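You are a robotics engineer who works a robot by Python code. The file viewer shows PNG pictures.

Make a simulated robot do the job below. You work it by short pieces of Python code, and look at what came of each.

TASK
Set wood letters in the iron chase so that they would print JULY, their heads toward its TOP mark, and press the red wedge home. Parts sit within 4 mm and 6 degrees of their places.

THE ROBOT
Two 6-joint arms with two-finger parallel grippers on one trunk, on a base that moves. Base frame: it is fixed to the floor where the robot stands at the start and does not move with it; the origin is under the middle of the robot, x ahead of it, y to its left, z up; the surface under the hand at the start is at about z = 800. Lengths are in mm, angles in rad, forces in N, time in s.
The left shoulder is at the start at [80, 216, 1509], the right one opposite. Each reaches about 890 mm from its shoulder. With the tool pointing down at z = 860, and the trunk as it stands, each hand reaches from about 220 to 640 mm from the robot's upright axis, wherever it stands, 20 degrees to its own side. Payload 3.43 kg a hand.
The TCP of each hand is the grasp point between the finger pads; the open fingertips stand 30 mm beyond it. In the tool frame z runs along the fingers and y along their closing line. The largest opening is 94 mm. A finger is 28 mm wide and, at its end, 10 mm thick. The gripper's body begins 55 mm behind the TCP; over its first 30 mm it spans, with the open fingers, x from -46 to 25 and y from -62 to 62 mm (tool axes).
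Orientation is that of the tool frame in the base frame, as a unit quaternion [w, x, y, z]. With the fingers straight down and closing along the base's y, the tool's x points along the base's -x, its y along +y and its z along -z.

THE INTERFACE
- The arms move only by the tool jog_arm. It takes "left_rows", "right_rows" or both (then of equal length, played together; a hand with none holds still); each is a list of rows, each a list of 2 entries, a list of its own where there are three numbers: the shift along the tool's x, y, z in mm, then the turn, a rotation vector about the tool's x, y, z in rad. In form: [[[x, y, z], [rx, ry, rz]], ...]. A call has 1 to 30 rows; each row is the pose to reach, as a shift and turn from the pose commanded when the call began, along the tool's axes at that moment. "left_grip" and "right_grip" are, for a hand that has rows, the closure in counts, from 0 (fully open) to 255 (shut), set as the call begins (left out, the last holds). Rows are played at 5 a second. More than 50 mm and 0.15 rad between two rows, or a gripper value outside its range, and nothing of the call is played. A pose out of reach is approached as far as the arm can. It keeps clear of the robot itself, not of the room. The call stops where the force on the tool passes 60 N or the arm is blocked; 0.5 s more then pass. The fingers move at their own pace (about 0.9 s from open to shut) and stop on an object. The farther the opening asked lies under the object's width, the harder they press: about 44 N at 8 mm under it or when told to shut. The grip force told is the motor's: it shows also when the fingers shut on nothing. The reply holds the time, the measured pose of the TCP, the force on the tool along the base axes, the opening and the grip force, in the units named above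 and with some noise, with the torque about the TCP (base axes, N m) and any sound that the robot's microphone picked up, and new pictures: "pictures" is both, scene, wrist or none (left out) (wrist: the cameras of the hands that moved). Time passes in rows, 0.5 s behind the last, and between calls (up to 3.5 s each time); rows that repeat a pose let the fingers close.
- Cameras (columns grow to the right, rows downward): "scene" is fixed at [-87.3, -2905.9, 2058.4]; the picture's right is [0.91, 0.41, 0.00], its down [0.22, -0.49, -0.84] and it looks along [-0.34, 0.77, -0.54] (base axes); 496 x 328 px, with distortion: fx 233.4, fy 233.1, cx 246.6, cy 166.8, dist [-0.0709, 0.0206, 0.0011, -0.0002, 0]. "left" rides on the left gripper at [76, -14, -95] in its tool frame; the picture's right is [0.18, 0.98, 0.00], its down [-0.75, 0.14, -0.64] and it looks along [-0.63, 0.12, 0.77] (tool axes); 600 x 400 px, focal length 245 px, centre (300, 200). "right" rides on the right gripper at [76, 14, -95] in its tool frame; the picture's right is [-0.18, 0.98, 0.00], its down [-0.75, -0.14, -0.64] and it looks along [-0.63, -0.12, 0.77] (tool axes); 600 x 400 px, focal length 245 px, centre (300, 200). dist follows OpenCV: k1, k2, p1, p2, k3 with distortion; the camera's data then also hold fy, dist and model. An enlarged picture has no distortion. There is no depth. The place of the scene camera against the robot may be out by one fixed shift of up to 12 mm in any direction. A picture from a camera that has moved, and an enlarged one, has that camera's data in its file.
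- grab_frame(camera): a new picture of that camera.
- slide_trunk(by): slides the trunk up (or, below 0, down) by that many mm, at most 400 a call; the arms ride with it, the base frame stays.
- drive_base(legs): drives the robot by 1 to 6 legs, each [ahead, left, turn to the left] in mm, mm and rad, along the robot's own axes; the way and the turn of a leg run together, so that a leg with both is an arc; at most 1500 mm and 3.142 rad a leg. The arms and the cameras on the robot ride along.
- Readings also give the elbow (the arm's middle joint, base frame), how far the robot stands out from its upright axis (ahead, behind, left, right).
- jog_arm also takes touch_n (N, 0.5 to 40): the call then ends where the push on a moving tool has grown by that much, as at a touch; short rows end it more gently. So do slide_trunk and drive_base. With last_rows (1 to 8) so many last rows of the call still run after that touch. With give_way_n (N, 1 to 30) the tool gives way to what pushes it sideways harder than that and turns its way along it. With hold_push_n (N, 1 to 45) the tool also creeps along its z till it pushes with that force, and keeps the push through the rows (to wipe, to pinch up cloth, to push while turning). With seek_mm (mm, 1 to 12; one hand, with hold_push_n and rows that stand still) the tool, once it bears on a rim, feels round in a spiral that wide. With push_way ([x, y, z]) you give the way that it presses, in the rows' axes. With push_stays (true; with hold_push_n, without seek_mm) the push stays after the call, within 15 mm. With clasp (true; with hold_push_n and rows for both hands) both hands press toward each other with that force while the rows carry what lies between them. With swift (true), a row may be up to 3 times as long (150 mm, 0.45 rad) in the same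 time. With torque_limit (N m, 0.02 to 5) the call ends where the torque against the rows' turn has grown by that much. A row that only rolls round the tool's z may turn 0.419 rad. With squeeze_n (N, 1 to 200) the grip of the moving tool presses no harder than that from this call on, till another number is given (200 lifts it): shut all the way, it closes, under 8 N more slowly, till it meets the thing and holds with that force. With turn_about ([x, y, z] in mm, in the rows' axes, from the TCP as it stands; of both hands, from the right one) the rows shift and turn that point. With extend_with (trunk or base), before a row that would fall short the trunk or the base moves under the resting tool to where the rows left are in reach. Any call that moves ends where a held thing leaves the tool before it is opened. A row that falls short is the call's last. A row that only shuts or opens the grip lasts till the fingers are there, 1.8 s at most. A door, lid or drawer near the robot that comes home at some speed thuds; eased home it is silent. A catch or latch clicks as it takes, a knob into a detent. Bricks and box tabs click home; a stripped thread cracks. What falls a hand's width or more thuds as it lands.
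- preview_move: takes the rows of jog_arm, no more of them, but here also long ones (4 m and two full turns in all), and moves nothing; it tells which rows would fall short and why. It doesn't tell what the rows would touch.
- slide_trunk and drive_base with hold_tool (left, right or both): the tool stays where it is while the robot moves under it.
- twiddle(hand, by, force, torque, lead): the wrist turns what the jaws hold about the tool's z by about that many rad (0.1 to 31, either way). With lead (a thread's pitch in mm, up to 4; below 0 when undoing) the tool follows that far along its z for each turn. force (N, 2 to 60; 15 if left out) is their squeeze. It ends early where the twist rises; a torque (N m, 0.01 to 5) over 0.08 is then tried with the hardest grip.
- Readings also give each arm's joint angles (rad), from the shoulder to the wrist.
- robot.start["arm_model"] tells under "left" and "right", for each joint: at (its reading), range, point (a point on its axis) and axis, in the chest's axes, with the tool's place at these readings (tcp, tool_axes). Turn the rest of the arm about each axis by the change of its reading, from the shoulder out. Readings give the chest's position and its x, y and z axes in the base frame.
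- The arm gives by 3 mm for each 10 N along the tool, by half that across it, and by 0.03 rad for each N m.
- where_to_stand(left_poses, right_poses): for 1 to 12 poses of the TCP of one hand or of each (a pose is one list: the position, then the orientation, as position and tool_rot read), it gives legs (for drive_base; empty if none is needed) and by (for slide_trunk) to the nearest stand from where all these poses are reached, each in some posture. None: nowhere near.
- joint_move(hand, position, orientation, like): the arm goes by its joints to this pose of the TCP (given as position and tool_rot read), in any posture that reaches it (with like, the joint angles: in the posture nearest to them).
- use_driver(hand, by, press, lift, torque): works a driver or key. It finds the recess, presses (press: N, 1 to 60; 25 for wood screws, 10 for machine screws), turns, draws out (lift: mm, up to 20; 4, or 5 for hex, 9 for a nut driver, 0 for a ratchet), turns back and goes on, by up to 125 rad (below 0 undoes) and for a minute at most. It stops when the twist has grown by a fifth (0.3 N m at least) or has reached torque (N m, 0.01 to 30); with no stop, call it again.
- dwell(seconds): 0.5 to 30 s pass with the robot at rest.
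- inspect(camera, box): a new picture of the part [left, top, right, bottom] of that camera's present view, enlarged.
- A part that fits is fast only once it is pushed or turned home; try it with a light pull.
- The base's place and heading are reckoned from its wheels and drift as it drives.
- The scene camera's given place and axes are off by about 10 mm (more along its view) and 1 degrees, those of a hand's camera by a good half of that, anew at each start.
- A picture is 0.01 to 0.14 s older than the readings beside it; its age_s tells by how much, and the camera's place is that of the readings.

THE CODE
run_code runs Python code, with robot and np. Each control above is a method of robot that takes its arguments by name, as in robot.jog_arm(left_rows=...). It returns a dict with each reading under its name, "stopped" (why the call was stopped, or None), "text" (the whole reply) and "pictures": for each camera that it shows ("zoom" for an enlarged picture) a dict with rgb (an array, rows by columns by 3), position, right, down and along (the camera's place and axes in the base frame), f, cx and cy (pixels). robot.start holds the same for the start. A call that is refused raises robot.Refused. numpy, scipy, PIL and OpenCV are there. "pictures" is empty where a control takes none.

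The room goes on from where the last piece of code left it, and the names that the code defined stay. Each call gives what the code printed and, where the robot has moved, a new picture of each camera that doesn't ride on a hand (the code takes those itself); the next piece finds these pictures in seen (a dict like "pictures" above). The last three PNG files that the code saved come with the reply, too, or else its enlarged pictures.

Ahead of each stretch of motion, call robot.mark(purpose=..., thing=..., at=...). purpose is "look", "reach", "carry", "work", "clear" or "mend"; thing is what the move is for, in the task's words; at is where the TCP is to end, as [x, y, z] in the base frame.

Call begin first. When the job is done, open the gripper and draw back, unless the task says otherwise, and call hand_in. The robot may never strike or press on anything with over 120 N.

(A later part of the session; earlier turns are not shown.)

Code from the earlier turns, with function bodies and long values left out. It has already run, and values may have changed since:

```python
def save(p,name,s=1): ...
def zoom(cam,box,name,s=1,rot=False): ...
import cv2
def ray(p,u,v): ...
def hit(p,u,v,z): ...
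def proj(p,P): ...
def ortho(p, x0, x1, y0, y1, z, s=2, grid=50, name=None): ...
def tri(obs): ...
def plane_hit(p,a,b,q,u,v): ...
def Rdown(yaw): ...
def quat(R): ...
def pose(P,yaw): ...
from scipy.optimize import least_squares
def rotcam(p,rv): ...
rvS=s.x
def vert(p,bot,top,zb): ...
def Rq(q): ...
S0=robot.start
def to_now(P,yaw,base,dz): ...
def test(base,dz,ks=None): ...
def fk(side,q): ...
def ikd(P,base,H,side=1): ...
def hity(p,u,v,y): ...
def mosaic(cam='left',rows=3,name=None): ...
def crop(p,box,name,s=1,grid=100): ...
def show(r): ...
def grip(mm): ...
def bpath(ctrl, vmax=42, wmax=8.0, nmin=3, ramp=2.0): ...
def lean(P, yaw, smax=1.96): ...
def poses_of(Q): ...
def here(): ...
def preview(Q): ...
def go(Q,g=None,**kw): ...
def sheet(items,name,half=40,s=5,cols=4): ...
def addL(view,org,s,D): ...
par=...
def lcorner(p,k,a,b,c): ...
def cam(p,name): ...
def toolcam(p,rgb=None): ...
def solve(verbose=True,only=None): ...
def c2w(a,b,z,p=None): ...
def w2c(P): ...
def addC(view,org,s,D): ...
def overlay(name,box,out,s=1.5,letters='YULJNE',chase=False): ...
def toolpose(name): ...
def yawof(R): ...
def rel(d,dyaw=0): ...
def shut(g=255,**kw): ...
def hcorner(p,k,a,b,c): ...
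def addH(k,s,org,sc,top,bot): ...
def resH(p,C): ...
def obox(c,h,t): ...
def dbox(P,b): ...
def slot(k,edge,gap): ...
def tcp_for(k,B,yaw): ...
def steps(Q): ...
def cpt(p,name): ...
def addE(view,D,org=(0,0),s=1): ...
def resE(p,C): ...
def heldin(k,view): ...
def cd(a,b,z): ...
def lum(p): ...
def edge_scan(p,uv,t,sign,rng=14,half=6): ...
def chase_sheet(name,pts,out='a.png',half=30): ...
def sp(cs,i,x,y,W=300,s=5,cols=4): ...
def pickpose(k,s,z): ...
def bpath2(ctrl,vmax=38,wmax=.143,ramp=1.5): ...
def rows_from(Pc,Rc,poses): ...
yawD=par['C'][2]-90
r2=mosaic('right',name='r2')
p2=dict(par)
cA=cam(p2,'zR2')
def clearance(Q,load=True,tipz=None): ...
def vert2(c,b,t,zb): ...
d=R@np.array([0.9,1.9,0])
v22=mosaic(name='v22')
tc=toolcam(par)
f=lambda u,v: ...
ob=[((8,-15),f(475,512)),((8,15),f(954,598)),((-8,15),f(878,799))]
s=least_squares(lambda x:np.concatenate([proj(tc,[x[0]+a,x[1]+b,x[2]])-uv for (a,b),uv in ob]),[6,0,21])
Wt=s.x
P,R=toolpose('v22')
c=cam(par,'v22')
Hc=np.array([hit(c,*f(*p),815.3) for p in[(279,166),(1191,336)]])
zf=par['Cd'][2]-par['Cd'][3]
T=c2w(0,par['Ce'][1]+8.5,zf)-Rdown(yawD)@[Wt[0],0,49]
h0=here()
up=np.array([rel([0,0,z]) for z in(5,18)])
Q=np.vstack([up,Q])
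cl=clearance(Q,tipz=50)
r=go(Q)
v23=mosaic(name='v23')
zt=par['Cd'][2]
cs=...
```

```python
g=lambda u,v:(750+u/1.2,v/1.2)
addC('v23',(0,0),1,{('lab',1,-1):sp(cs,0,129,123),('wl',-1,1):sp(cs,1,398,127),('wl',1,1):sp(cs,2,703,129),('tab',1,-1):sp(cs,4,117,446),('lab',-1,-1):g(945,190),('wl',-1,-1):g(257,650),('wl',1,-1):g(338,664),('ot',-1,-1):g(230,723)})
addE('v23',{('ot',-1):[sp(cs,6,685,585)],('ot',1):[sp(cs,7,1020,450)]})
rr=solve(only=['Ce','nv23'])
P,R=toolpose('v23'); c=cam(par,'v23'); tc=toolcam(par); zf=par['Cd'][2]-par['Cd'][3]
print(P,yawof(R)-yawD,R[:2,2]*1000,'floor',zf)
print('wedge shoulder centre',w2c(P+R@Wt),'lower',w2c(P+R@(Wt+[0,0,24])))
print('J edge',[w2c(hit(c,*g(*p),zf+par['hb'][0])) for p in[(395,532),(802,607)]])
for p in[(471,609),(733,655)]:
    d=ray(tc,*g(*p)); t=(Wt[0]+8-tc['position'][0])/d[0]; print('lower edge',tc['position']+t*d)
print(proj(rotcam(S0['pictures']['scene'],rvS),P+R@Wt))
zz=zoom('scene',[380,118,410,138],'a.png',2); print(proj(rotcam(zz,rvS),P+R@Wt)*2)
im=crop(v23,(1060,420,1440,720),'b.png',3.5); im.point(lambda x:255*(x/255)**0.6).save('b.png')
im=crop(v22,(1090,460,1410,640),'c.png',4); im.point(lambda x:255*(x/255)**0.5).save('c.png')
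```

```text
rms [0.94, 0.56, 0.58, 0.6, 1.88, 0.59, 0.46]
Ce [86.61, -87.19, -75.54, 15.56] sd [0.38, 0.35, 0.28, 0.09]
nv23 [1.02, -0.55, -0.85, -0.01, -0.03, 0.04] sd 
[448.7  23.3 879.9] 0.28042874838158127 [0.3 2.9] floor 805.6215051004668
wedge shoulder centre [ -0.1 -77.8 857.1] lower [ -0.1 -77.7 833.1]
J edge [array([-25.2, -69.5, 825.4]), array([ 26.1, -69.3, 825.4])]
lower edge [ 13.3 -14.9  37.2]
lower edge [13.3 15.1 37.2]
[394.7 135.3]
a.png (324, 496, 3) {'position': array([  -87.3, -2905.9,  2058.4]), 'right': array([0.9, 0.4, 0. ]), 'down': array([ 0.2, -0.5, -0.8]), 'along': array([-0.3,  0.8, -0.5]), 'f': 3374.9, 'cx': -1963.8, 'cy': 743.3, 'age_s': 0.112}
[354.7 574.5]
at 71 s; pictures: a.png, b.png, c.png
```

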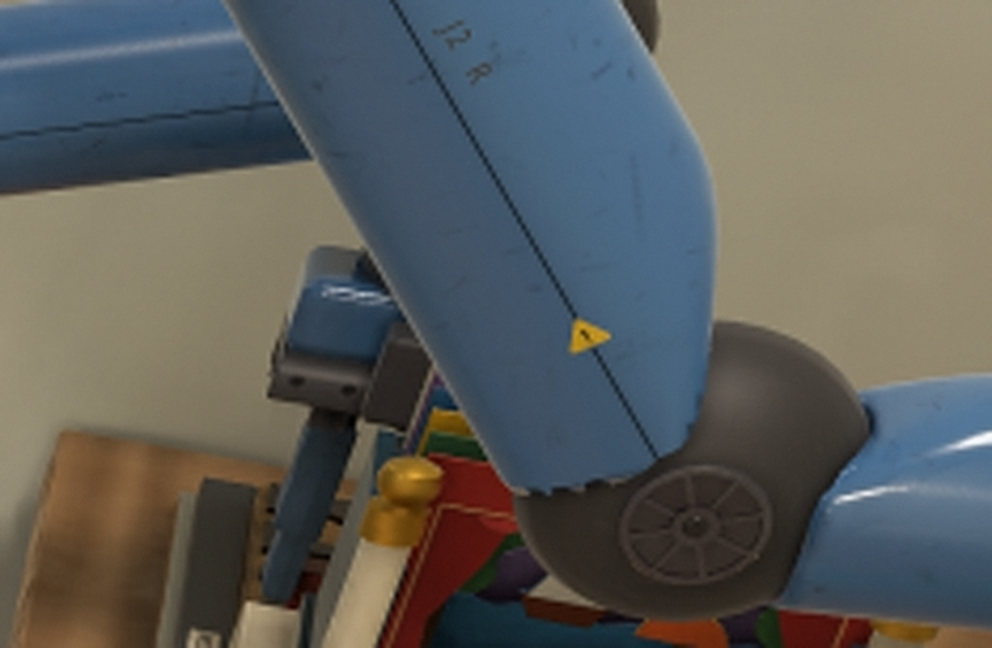

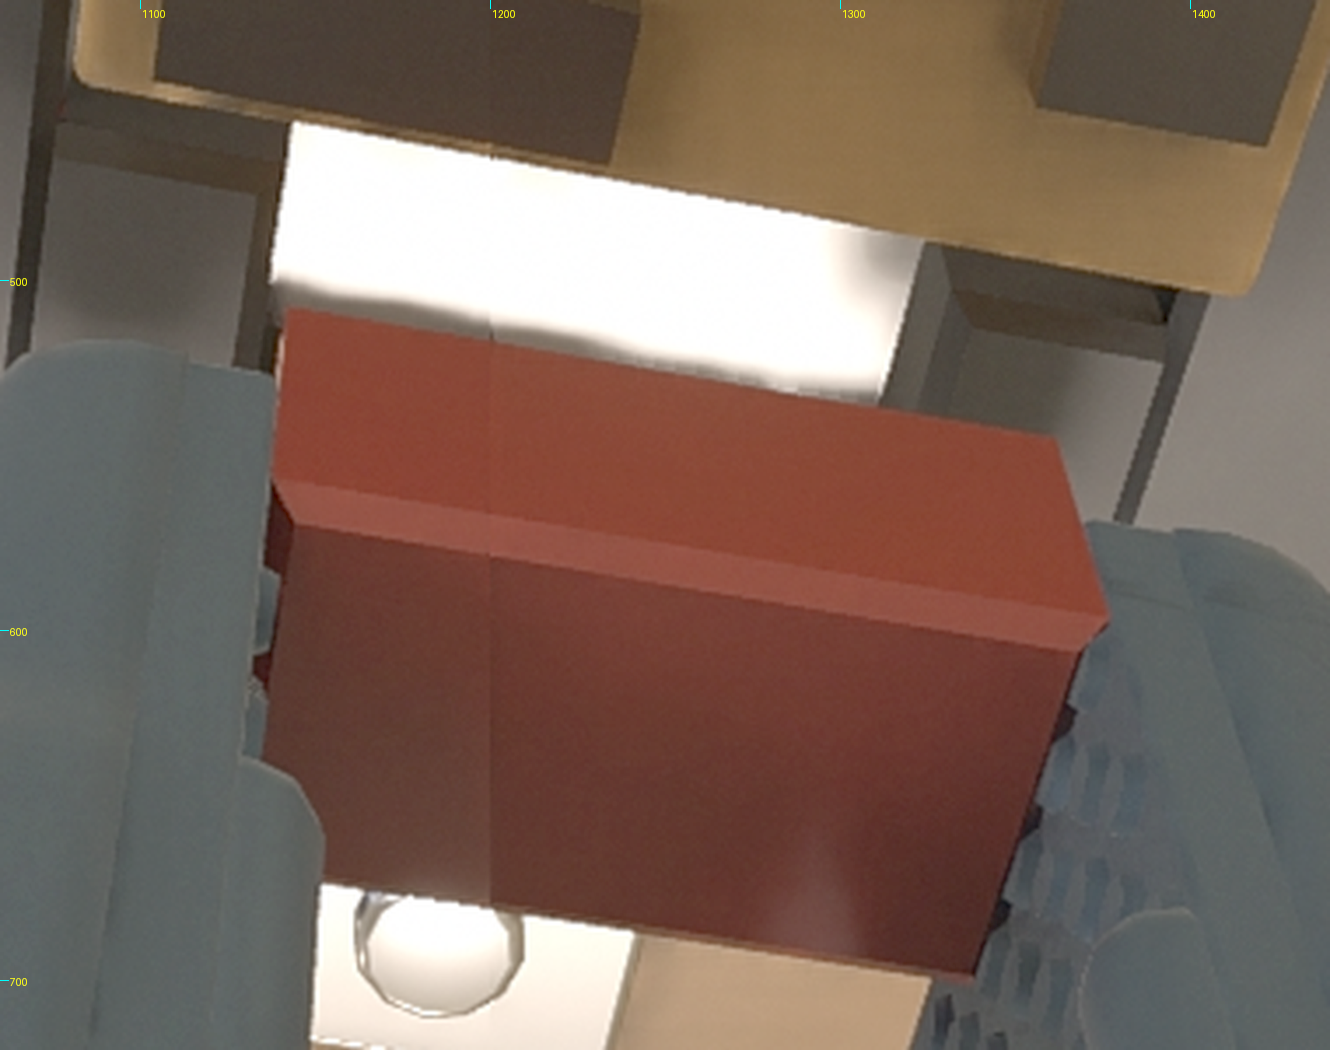

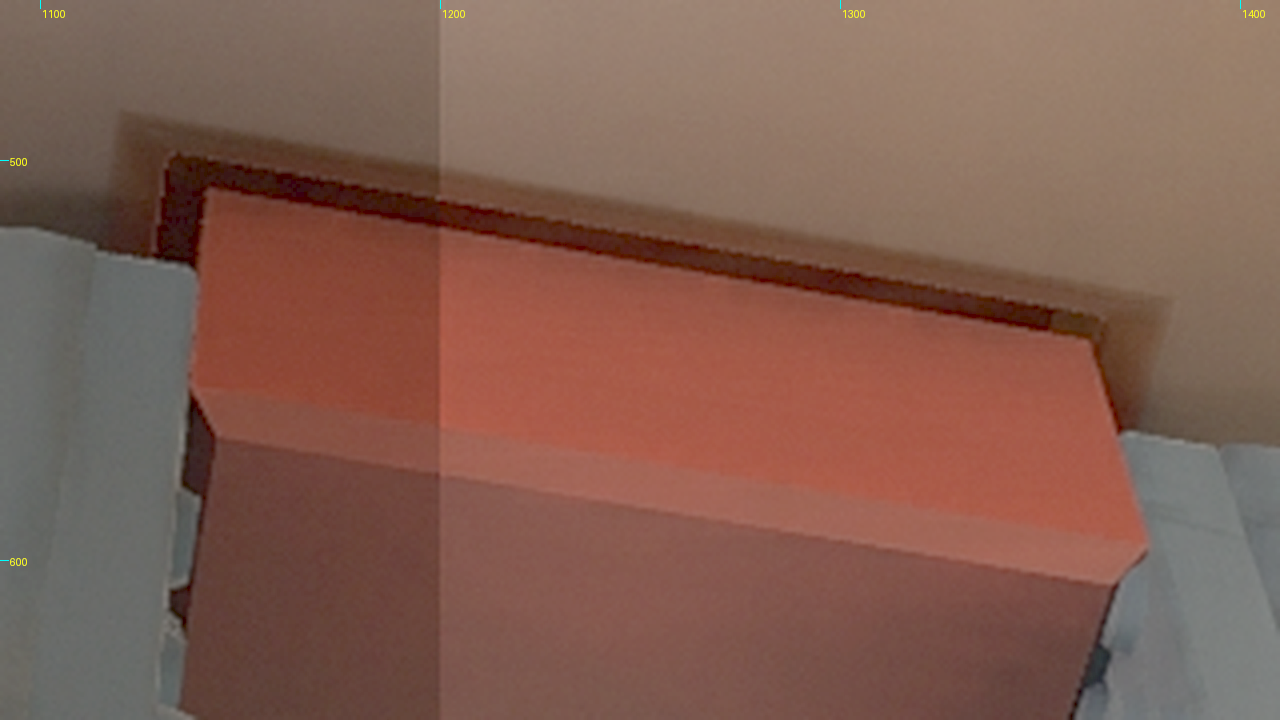

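```python
Q=np.array([rel(cd(0,b,z),-.2) for b,z in[(-.5,-2.5),(-.9,-7),(-.9,-11.5),(-.9,-15.5),(-.9,-19),(-.9,-22),(-.9,-24.5),(-.9,-26.5),(-.9,-28.5)]])
r=go(Q,touch_n=5)
v24=mosaic(name='v24'); v24['r']=r
overlay('v24',(750,0,1900,1050),'b.png',1.2,letters='',chase=True)
cs=chase_sheet('v24',[('lab',1,-1),('wl',-1,1),('wl',1,1),('wl',-1,-1),('tab',1,-1),('ot',-1,-1),(-46,-35,zt),(46,-65,zt)])
```

```text
t 73.3 stopped None P [448.3, 21.9, 854.0] yaw -95.84 z-axis [1.5 1.3] F [-1.0, -0.6, -1.2] T [-0.01, 0.01, 0.01] gap 28.5 44.1 chest [147.2, -208.6, 1388.4] cmd [448.8  21.5 853.2]
["left joints allow a turn about the tool's z of: [1.222, -4.712]"]
at 73 s; pictures: scene, b.png, a.png
```

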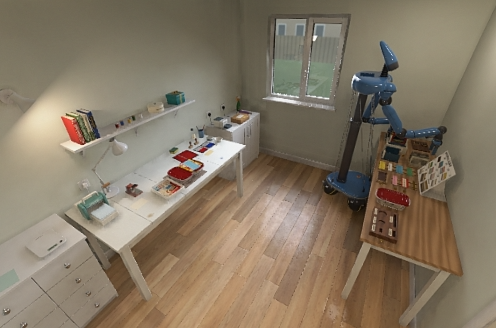

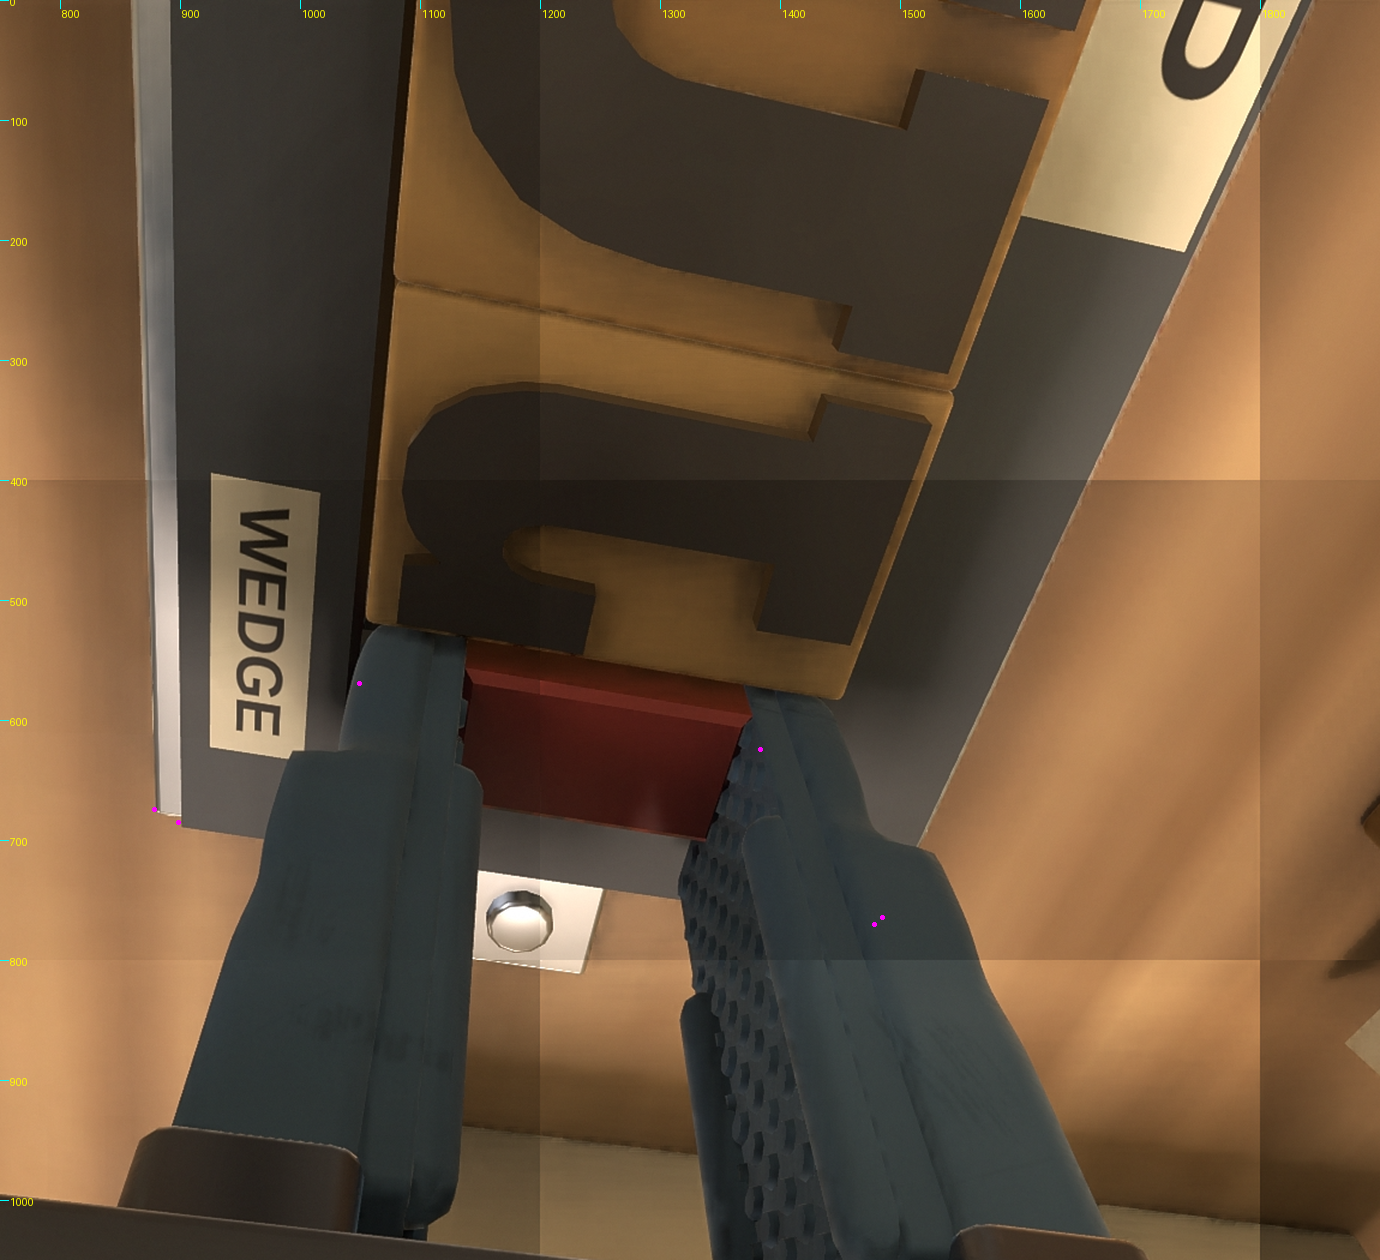

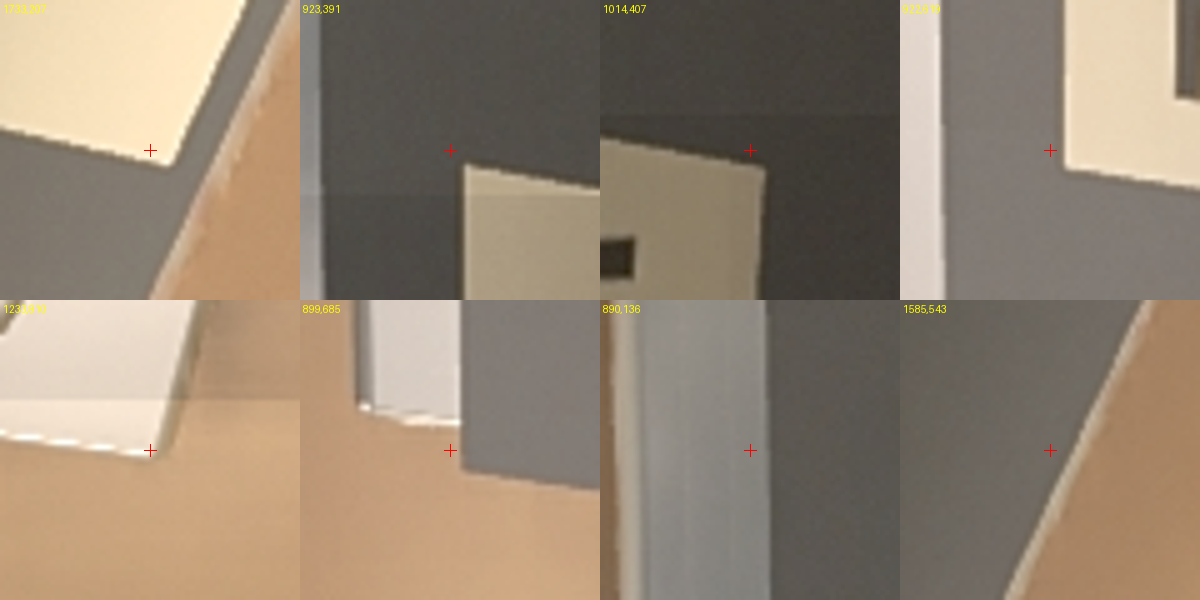

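```python
addC('v24',(0,0),1,{('lab',1,-1):sp(cs,0,171,168),('wl',-1,1):sp(cs,1,464,164),('wl',1,1):sp(cs,2,766,169),('wl',-1,-1):sp(cs,3,1063,168),('tab',1,-1):sp(cs,4,161,460),('ot',-1,-1):sp(cs,5,462,469)})
addE('v24',{('ot',-1):[sp(cs,6,768,450)],('ot',1):[sp(cs,7,1071,450)]})
rr=solve(only=['nv24'])
def wedge_state(v,Wt):
    P,R=toolpose(v); w=w2c(P+R@Wt); zf=par['Cd'][2]-par['Cd'][3]
    print(v,'tool',P,'yaw err %.2f'%(yawof(R)-yawD),'tilt',R[:2,2]*1000,'wedge a %.2f b %.2f shoulder above floor %.2f'%(w[0],w[1],w[2]-zf))
wedge_state('v24',Wt)
c=cam(par,'v24'); print('J edge',[w2c(hit(c,*g(*p),zf+par['hb'][0])) for p in[(364,621),(842,700)]])
robot.mark(purpose='work',thing='red wedge',at=[448.8,21.5,849])
r=go(np.array([rel([0,0,-z]) for z in(1.5,3,4.5,6,7.5,9,10.5)]),touch_n=8)
v25=mosaic(name='v25'); v25['r']=r
overlay('v25',(750,0,1900,1050),'b.png',1.2,letters='',chase=True)
cs=chase_sheet('v25',[('lab',1,-1),('wl',-1,1),('wl',1,1),('wl',-1,-1),('tab',1,-1),('ot',-1,-1),(-46,-35,zt),(46,-65,zt)])
```

```text
rms [0.94, 0.56, 0.57, 0.58, 1.83, 0.59, 0.46]
nv24 [-0.36, 0.19, -0.31, 0.01, -0.01, -0.01] sd 
v24 tool [449.4  22.2 852.3] yaw err -0.19 tilt [-0.3  2.8] wedge a 0.68 b -78.71 shoulder above floor 23.73
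J edge [array([-25.1, -69.4, 825.4]), array([ 26. , -69.1, 825.4])]
t 74.9 stopped stopped in row 5 (left hand): the force on the tool changed by as much as was asked; the commanded pose now lies on the row's line, as far along as the tool got P [448.9, 22.9, 851.3] yaw -95.75 z-axis [ 5.6 -0.3] F [0.3, 1.3, 1.4] T [-0.07, -0.07, 0.01] gap 28.5 44.3 chest [146.9, -208.7, 1388.3] cmd [448.9  22.9 851.3]
["left joints allow a turn about the tool's z of: [1.222, -4.712]", 'heard: snap', "stopped in row 5 (left hand): the force on the tool changed by as much as was asked; the commanded pose now lies on the row's line, as far along as the tool got"]
at 75 s; pictures: scene, b.png, a.png
```

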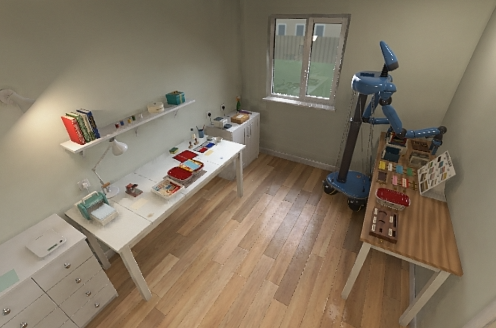

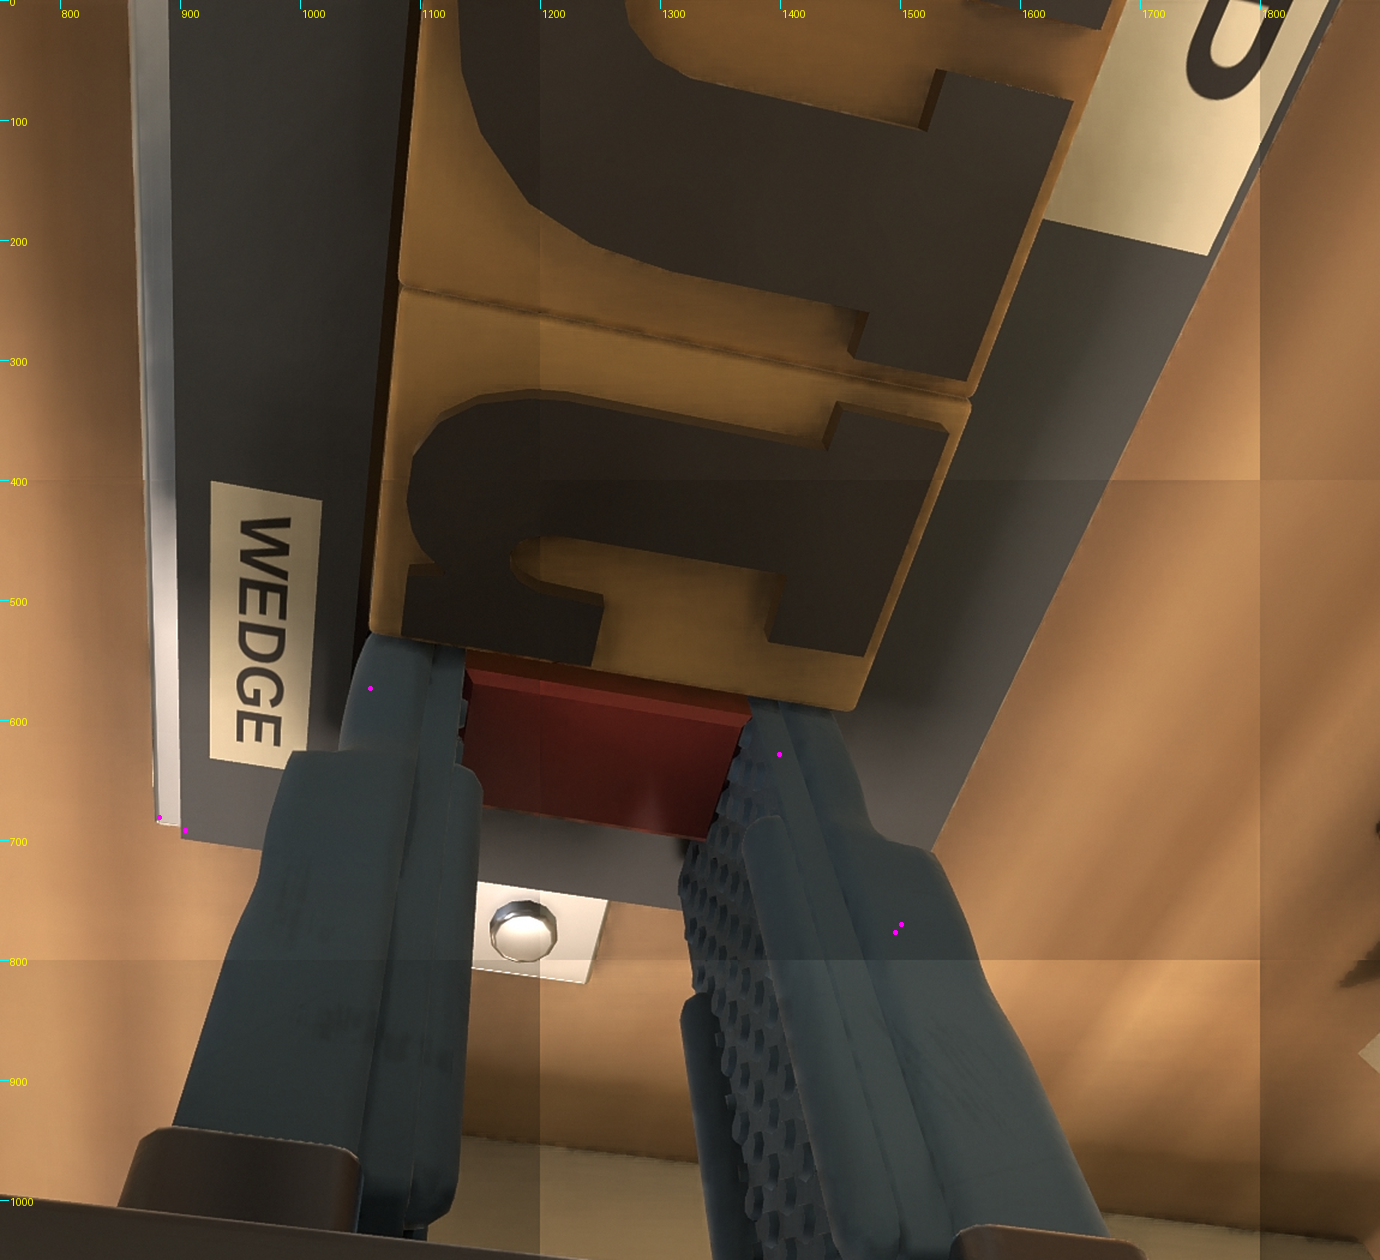

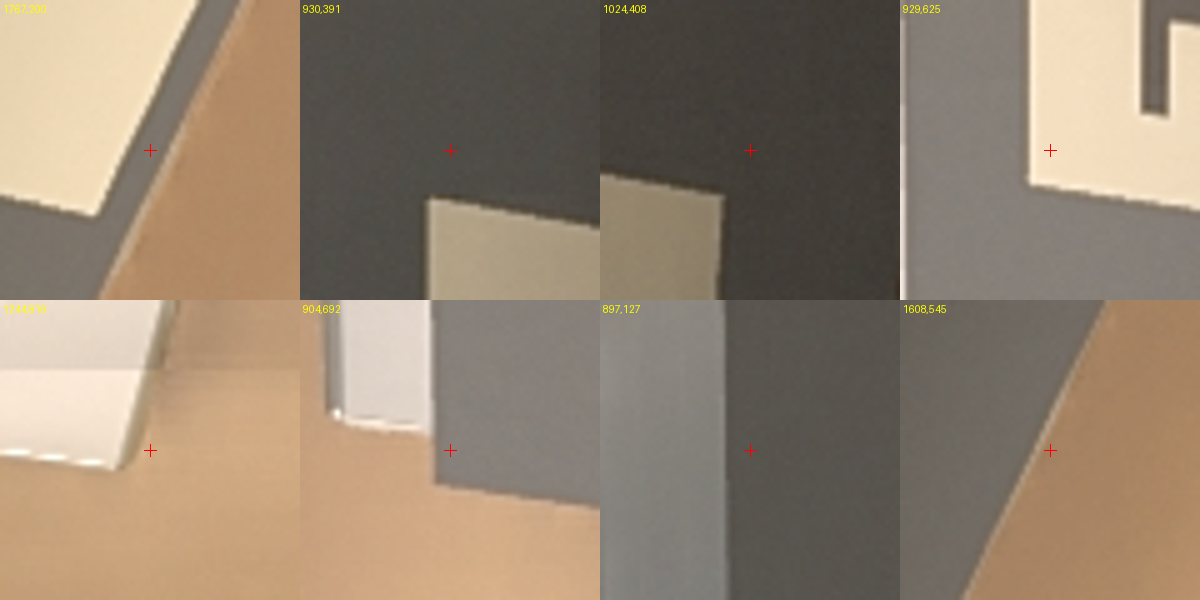

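```python
addC('v25',(0,0),1,{('lab',1,-1):sp(cs,0,97,217),('wl',-1,1):sp(cs,1,428,197),('wl',1,1):sp(cs,2,724,196),('wl',-1,-1):sp(cs,3,1028,184),('tab',1,-1):sp(cs,4,126,472),('ot',-1,-1):sp(cs,5,435,485)})
addE('v25',{('ot',-1):[sp(cs,6,726,450)],('ot',1):[sp(cs,7,1036,450)]})
rr=solve(only=['nv25']); wedge_state('v25',Wt)
def shift(a,b,box=(915,380,1030,640)):
    A=lum(a)[box[1]:box[3],box[0]:box[2]]; Bm=lum(b)[box[1]:box[3],box[0]:box[2]]
    return np.round(cv2.phaseCorrelate(A.astype(np.float64),Bm.astype(np.float64))[0],2).tolist()
r=go(np.array([rel([0,0,-z]) for z in(2,4,6)]))
v26=mosaic(name='v26'); print('label shift px',shift(v25,v26),'wedge in hand',shift(v25,v26,(1150,610,1400,720)))
```

```text
rms [0.94, 0.55, 0.58, 0.57, 1.88, 0.59, 0.45]
nv25 [0.49, 1.01, -0.05, 0.0, -0.0, 0.06] sd 
v25 tool [448.5  21.8 849.2] yaw err -0.18 tilt [ 4.1 -0.5] wedge a -0.04 b -79.17 shoulder above floor 20.62
t 75.6 stopped None P [448.9, 22.8, 851.3] yaw -95.75 z-axis [4.3 1.2] F [-1.2, 0.7, 18.0] T [-0.02, 0.11, -0.03] gap 28.5 43.7 chest [144.7, -209.7, 1388.7] cmd [448.9  22.9 845.3]
["left joints allow a turn about the tool's z of: [1.222, -4.712]"]
label shift px [-0.02, 0.12] wedge in hand [-0.03, -0.05]
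at 76 s; pictures: scene, 610_zoom.png, 611_zoom.png, 612_zoom.png
```

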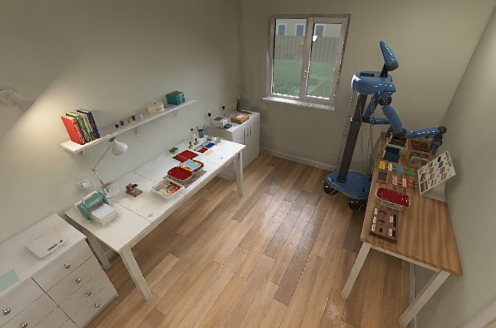

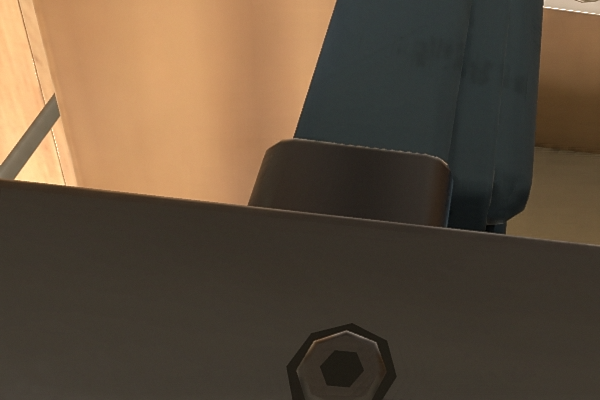

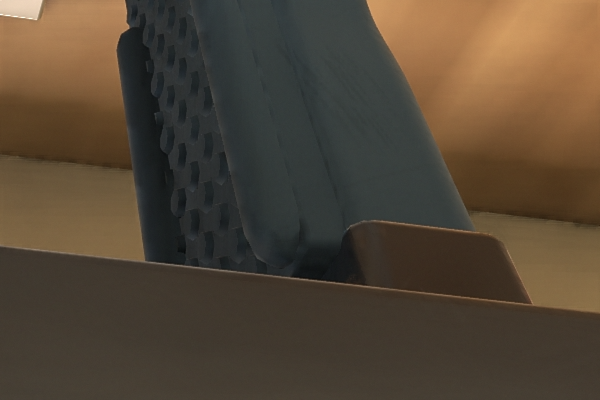

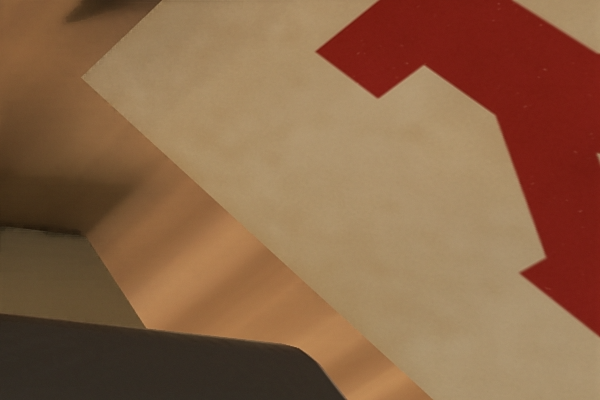

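```python
r=go(np.array([rel([0,0,z]) for z in(3,6,7.5,8.4)]))
v27=mosaic(name='v27'); print('label shift px',shift(v25,v27),'wedge in hand',shift(v25,v27,(1150,610,1400,720)))
crop(v27,(800,200,1700,900),'a.png',1)
```

```text
t 76.8 stopped None P [448.8, 21.5, 853.7] yaw -95.75 z-axis [ 2.8 -0.1] F [-0.2, 0.0, -1.4] T [-0.03, 0.02, -0.06] gap 28.5 44.1 chest [146.4, -208.8, 1387.7] cmd [448.9  22.9 853.7]
["left joints allow a turn about the tool's z of: [1.222, -4.712]", 'heard: pop']
label shift px [1.33, -8.31] wedge in hand [0.08, -0.06]
at 77 s; pictures: scene, a.png
```

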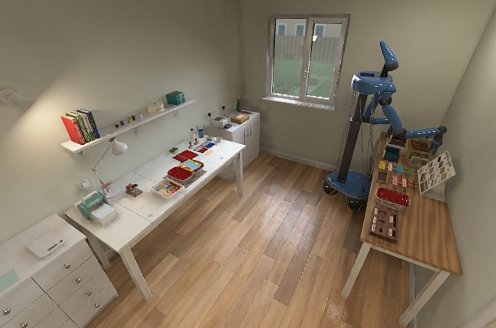

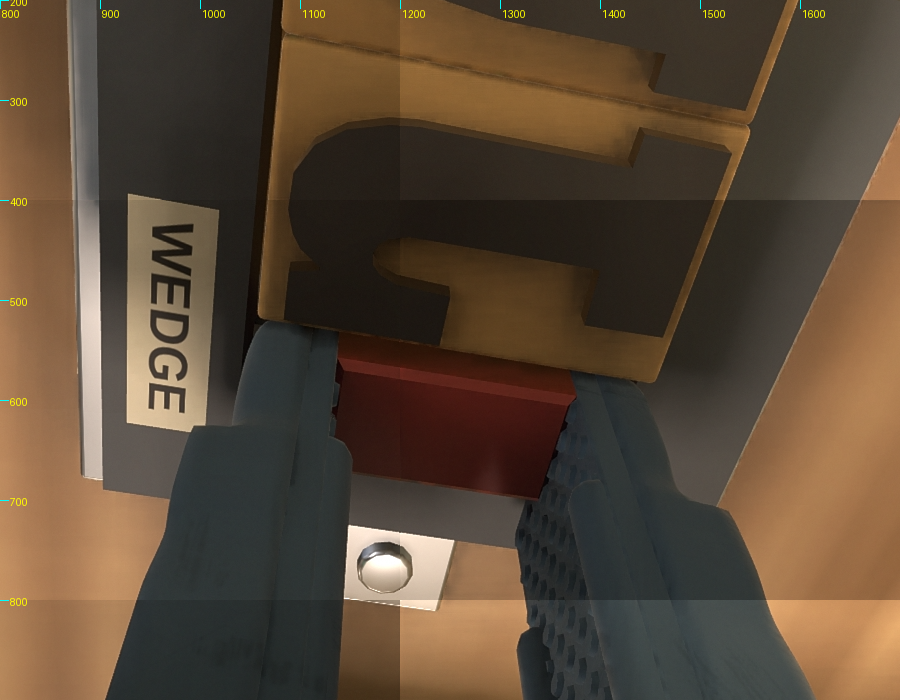

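```python
robot.mark(purpose='mend',thing='red wedge',at=[448.6,21.8,876])
r=go(np.array([rel([0,0,z]) for z in(3,9,16,21,23)]))
v28=mosaic(name='v28'); v28['r']=r
overlay('v28',(750,0,1900,1050),'b.png',1.2,letters='',chase=True)
cs=chase_sheet('v28',[('lab',1,-1),('wl',-1,1),('wl',1,1),('wl',-1,-1),('tab',1,-1),('ot',-1,-1),(-46,-35,zt),(46,-65,zt)])
```

```text
t 78.1 stopped None P [448.0, 22.7, 876.1] yaw -95.75 z-axis [ 2.8 -0.1] F [0.3, 0.6, 0.3] T [-0.03, -0.02, 0.01] gap 28.5 44.2 chest [146.4, -208.6, 1387.7] cmd [448.9  22.9 876.7]
["left joints allow a turn about the tool's z of: [1.222, -4.712]"]
at 78 s; pictures: scene, b.png, a.png
```

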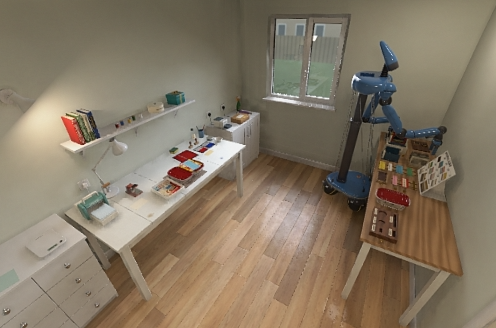

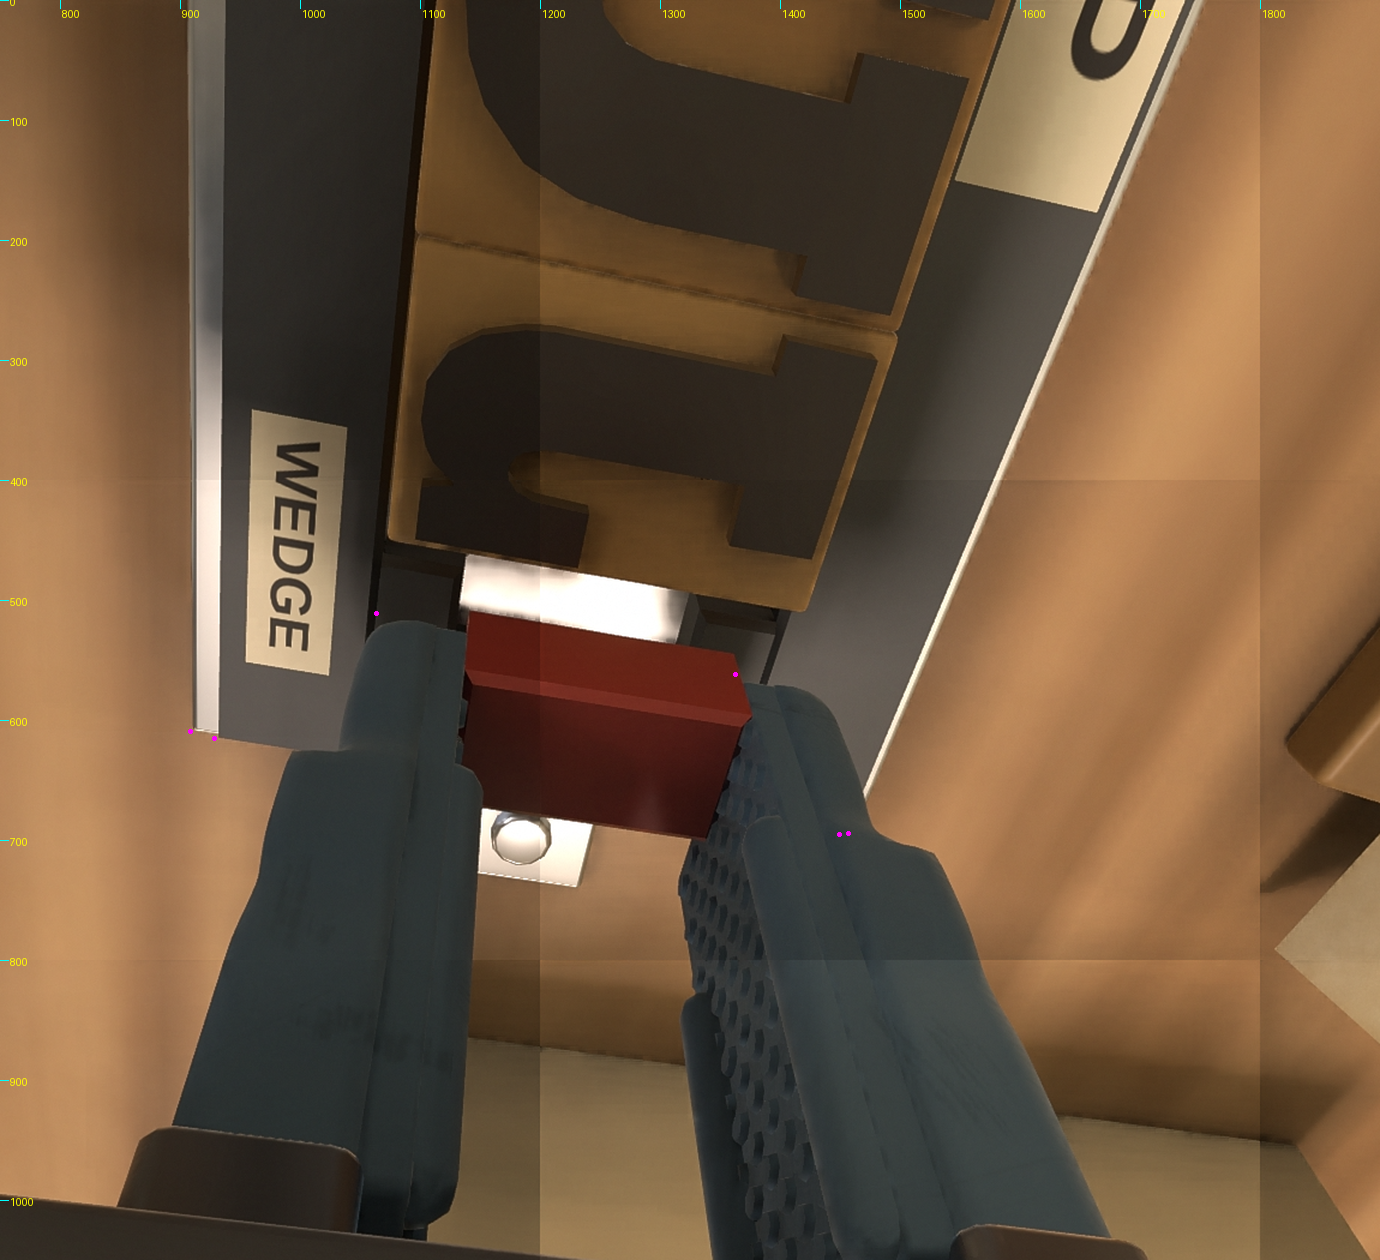

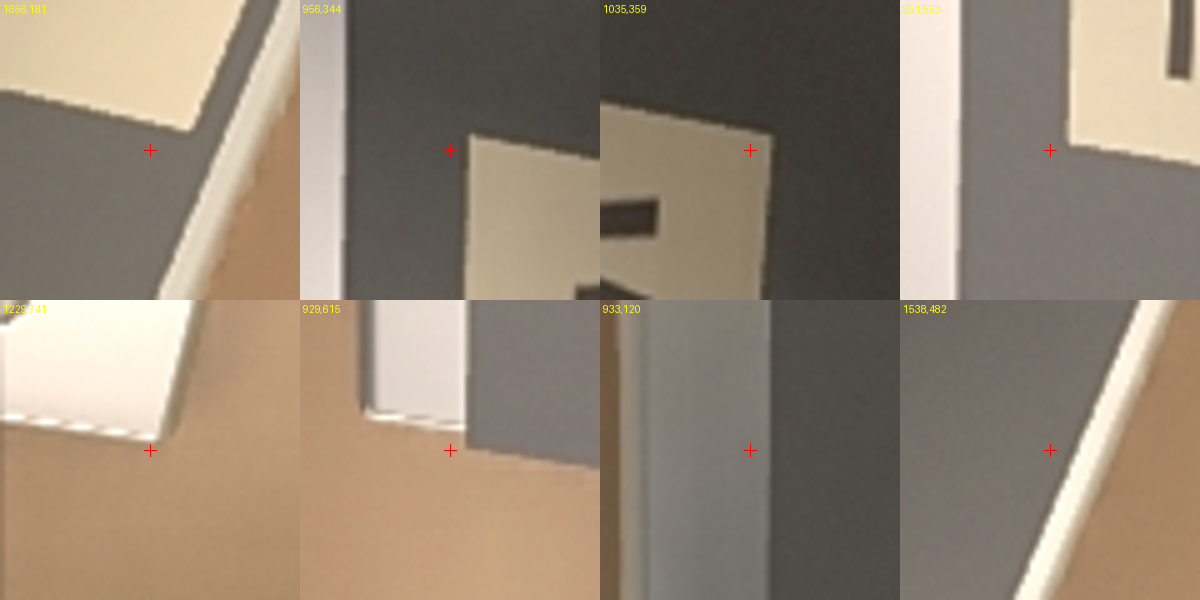

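```python
addC('v28',(0,0),1,{('lab',1,-1):sp(cs,0,192,133),('wl',-1,1):sp(cs,1,469,133),('wl',1,1):sp(cs,2,774,135),('wl',-1,-1):sp(cs,3,1067,144),('tab',1,-1):sp(cs,4,167,443),('ot',-1,-1):sp(cs,5,465,447)})
addE('v28',{('ot',-1):[sp(cs,6,771,450)],('ot',1):[sp(cs,7,1076,450)]})
rr=solve(only=['nv28']); wedge_state('v28',Wt)
P,R=toolpose('v28'); w=w2c(P+R@Wt); da=(0-w[0])*.8; db=(-79.0-w[1])*.8; hz=w[2]-zf-20.6; print(da,db,hz)
assert abs(da)<2 and abs(db)<2.5
robot.mark(purpose='mend',thing='red wedge',at=[448.5,21.8,849.5])
Q=np.array([rel(cd(da*k,db*k,-z),.1) for k,z in[(.6,2.5),(1,7),(1,12),(1,17),(1,hz-5),(1,hz-2),(1,hz),(1,hz+1.5),(1,hz+3),(1,hz+4.5),(1,hz+6),(1,hz+7.5)]])
r=go(Q,touch_n=10)
v29=mosaic(name='v29'); print('label shift px',shift(v25,v29),'wedge in hand',shift(v25,v29,(1150,610,1400,720)))
crop(v29,(800,200,1700,900),'a.png',1)
```

```text
rms [0.94, 0.55, 0.58, 0.55, 1.82, 0.59, 0.45]
nv28 [-0.58, -0.46, -0.4, -0.01, 0.01, 0.02] sd 
v28 tool [449.1  22.1 874.7] yaw err -0.18 tilt [2.8 0.6] wedge a 0.47 b -78.89 shoulder above floor 46.05
-0.3790885572296081 -0.08641769487400097 25.6124336079612
t 80.8 stopped stopped in row 11 (left hand): the force on the tool changed by as much as was asked; the commanded pose now lies on the row's line, as far along as the tool got P [447.6, 21.4, 851.9] yaw -95.75 z-axis [ 5.6 -0.3] F [0.1, 0.7, 1.4] T [-0.01, -0.07, -0.02] gap 28.5 44.2 chest [146.3, -208.6, 1387.6] cmd [447.6  21.4 851.9]
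["left joints allow a turn about the tool's z of: [1.222, -4.712]", 'heard: snap', "stopped in row 11 (left hand): the force on the tool changed by as much as was asked; the commanded pose now lies on the row's line, as far along as the tool got"]
label shift px [-0.31, 0.49] wedge in hand [-0.01, -0.04]
at 81 s; pictures: scene, a.png
```

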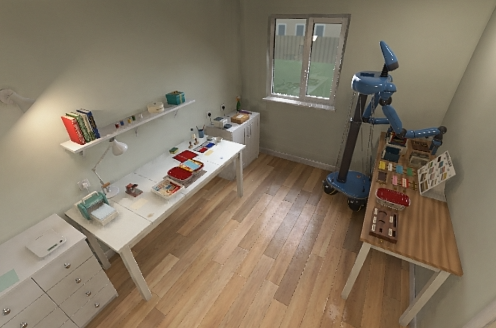

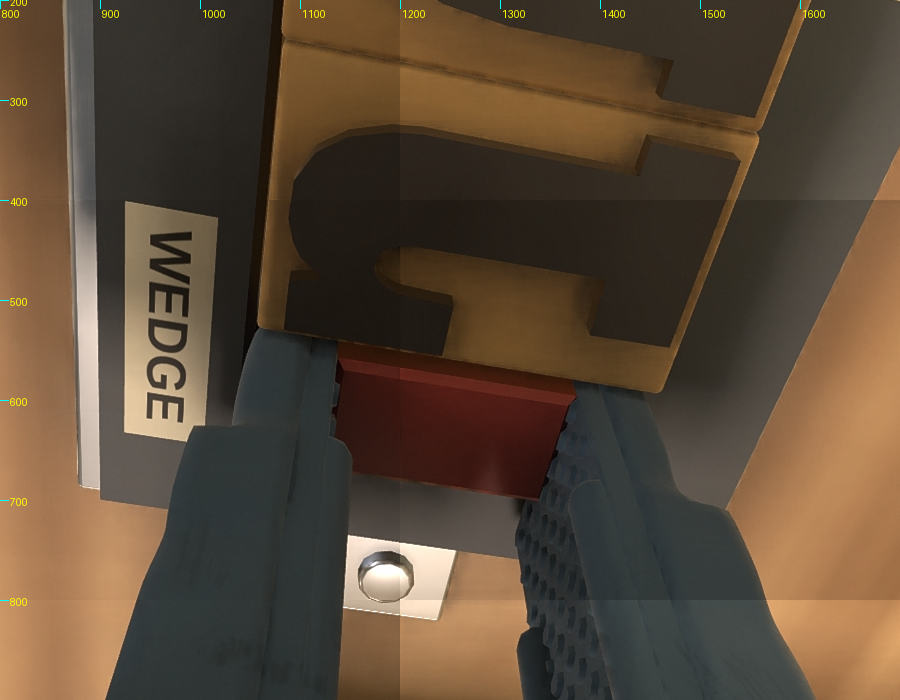

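```python
robot.mark(purpose='work',thing='red wedge',at=[448,21.6,851])
r=go(np.array([rel([0,0,z]) for z in(.3,.6,.9,1.1,1.1,1.1)]))
v30=mosaic(name='v30'); print('label shift px',shift(v29,v30),'wedge in hand',shift(v29,v30,(1150,610,1400,720)))
crop(v30,(800,200,1700,900),'a.png',1)
```

```text
t 82.1 stopped None P [447.6, 21.4, 851.9] yaw -95.75 z-axis [ 5.6 -0.3] F [-1.1, 0.4, 1.0] T [0.01, -0.07, 0.0] gap 28.5 44.5 chest [146.2, -208.6, 1387.7] cmd [447.6  21.4 853. ]
["left joints allow a turn about the tool's z of: [1.222, -4.712]"]
label shift px [0.02, 0.04] wedge in hand [0.03, 0.07]
at 82 s; pictures: scene, a.png
```

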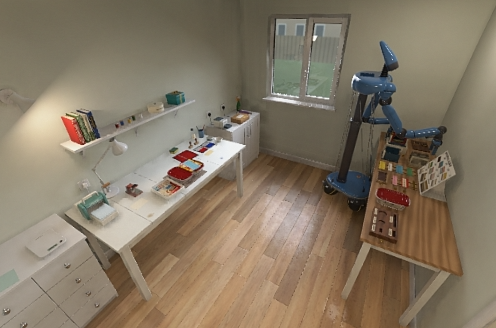

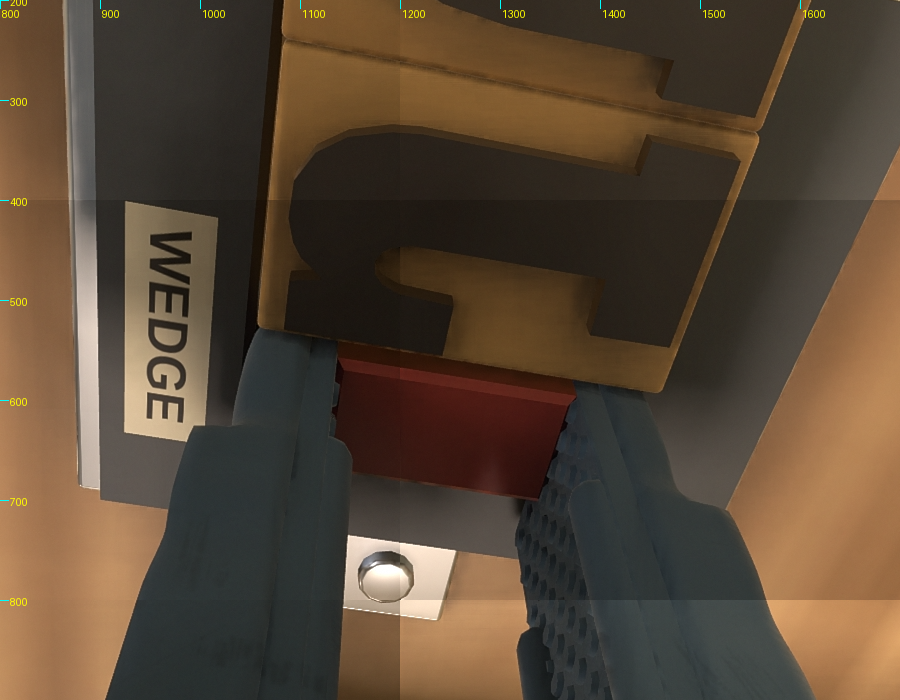

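```python
r=go(np.array([rel([0,0,z]) for z in(.25,.5,.75,1.0,1.2,1.2,1.2)]),touch_n=2.5)
v31=mosaic(name='v31'); print('label shift px',shift(v29,v31),'wedge in hand',shift(v29,v31,(1150,610,1400,720)))
crop(v31,(800,200,1700,900),'a.png',1)
```

```text
t 83.3 stopped stopped in row 3 (left hand): the force on the tool changed by as much as was asked; the commanded pose now lies on the row's line, as far along as the tool got P [447.6, 21.4, 851.9] yaw -95.75 z-axis [ 5.6 -0.3] F [-1.7, -0.3, 0.4] T [-0.01, -0.08, 0.0] gap 28.5 44.0 chest [146.2, -208.6, 1387.7] cmd [447.6  21.4 851.9]
["left joints allow a turn about the tool's z of: [1.222, -4.712]", "stopped in row 3 (left hand): the force on the tool changed by as much as was asked; the commanded pose now lies on the row's line, as far along as the tool got"]
label shift px [0.03, 0.04] wedge in hand [0.01, 0.02]
at 83 s; pictures: scene, a.png
```

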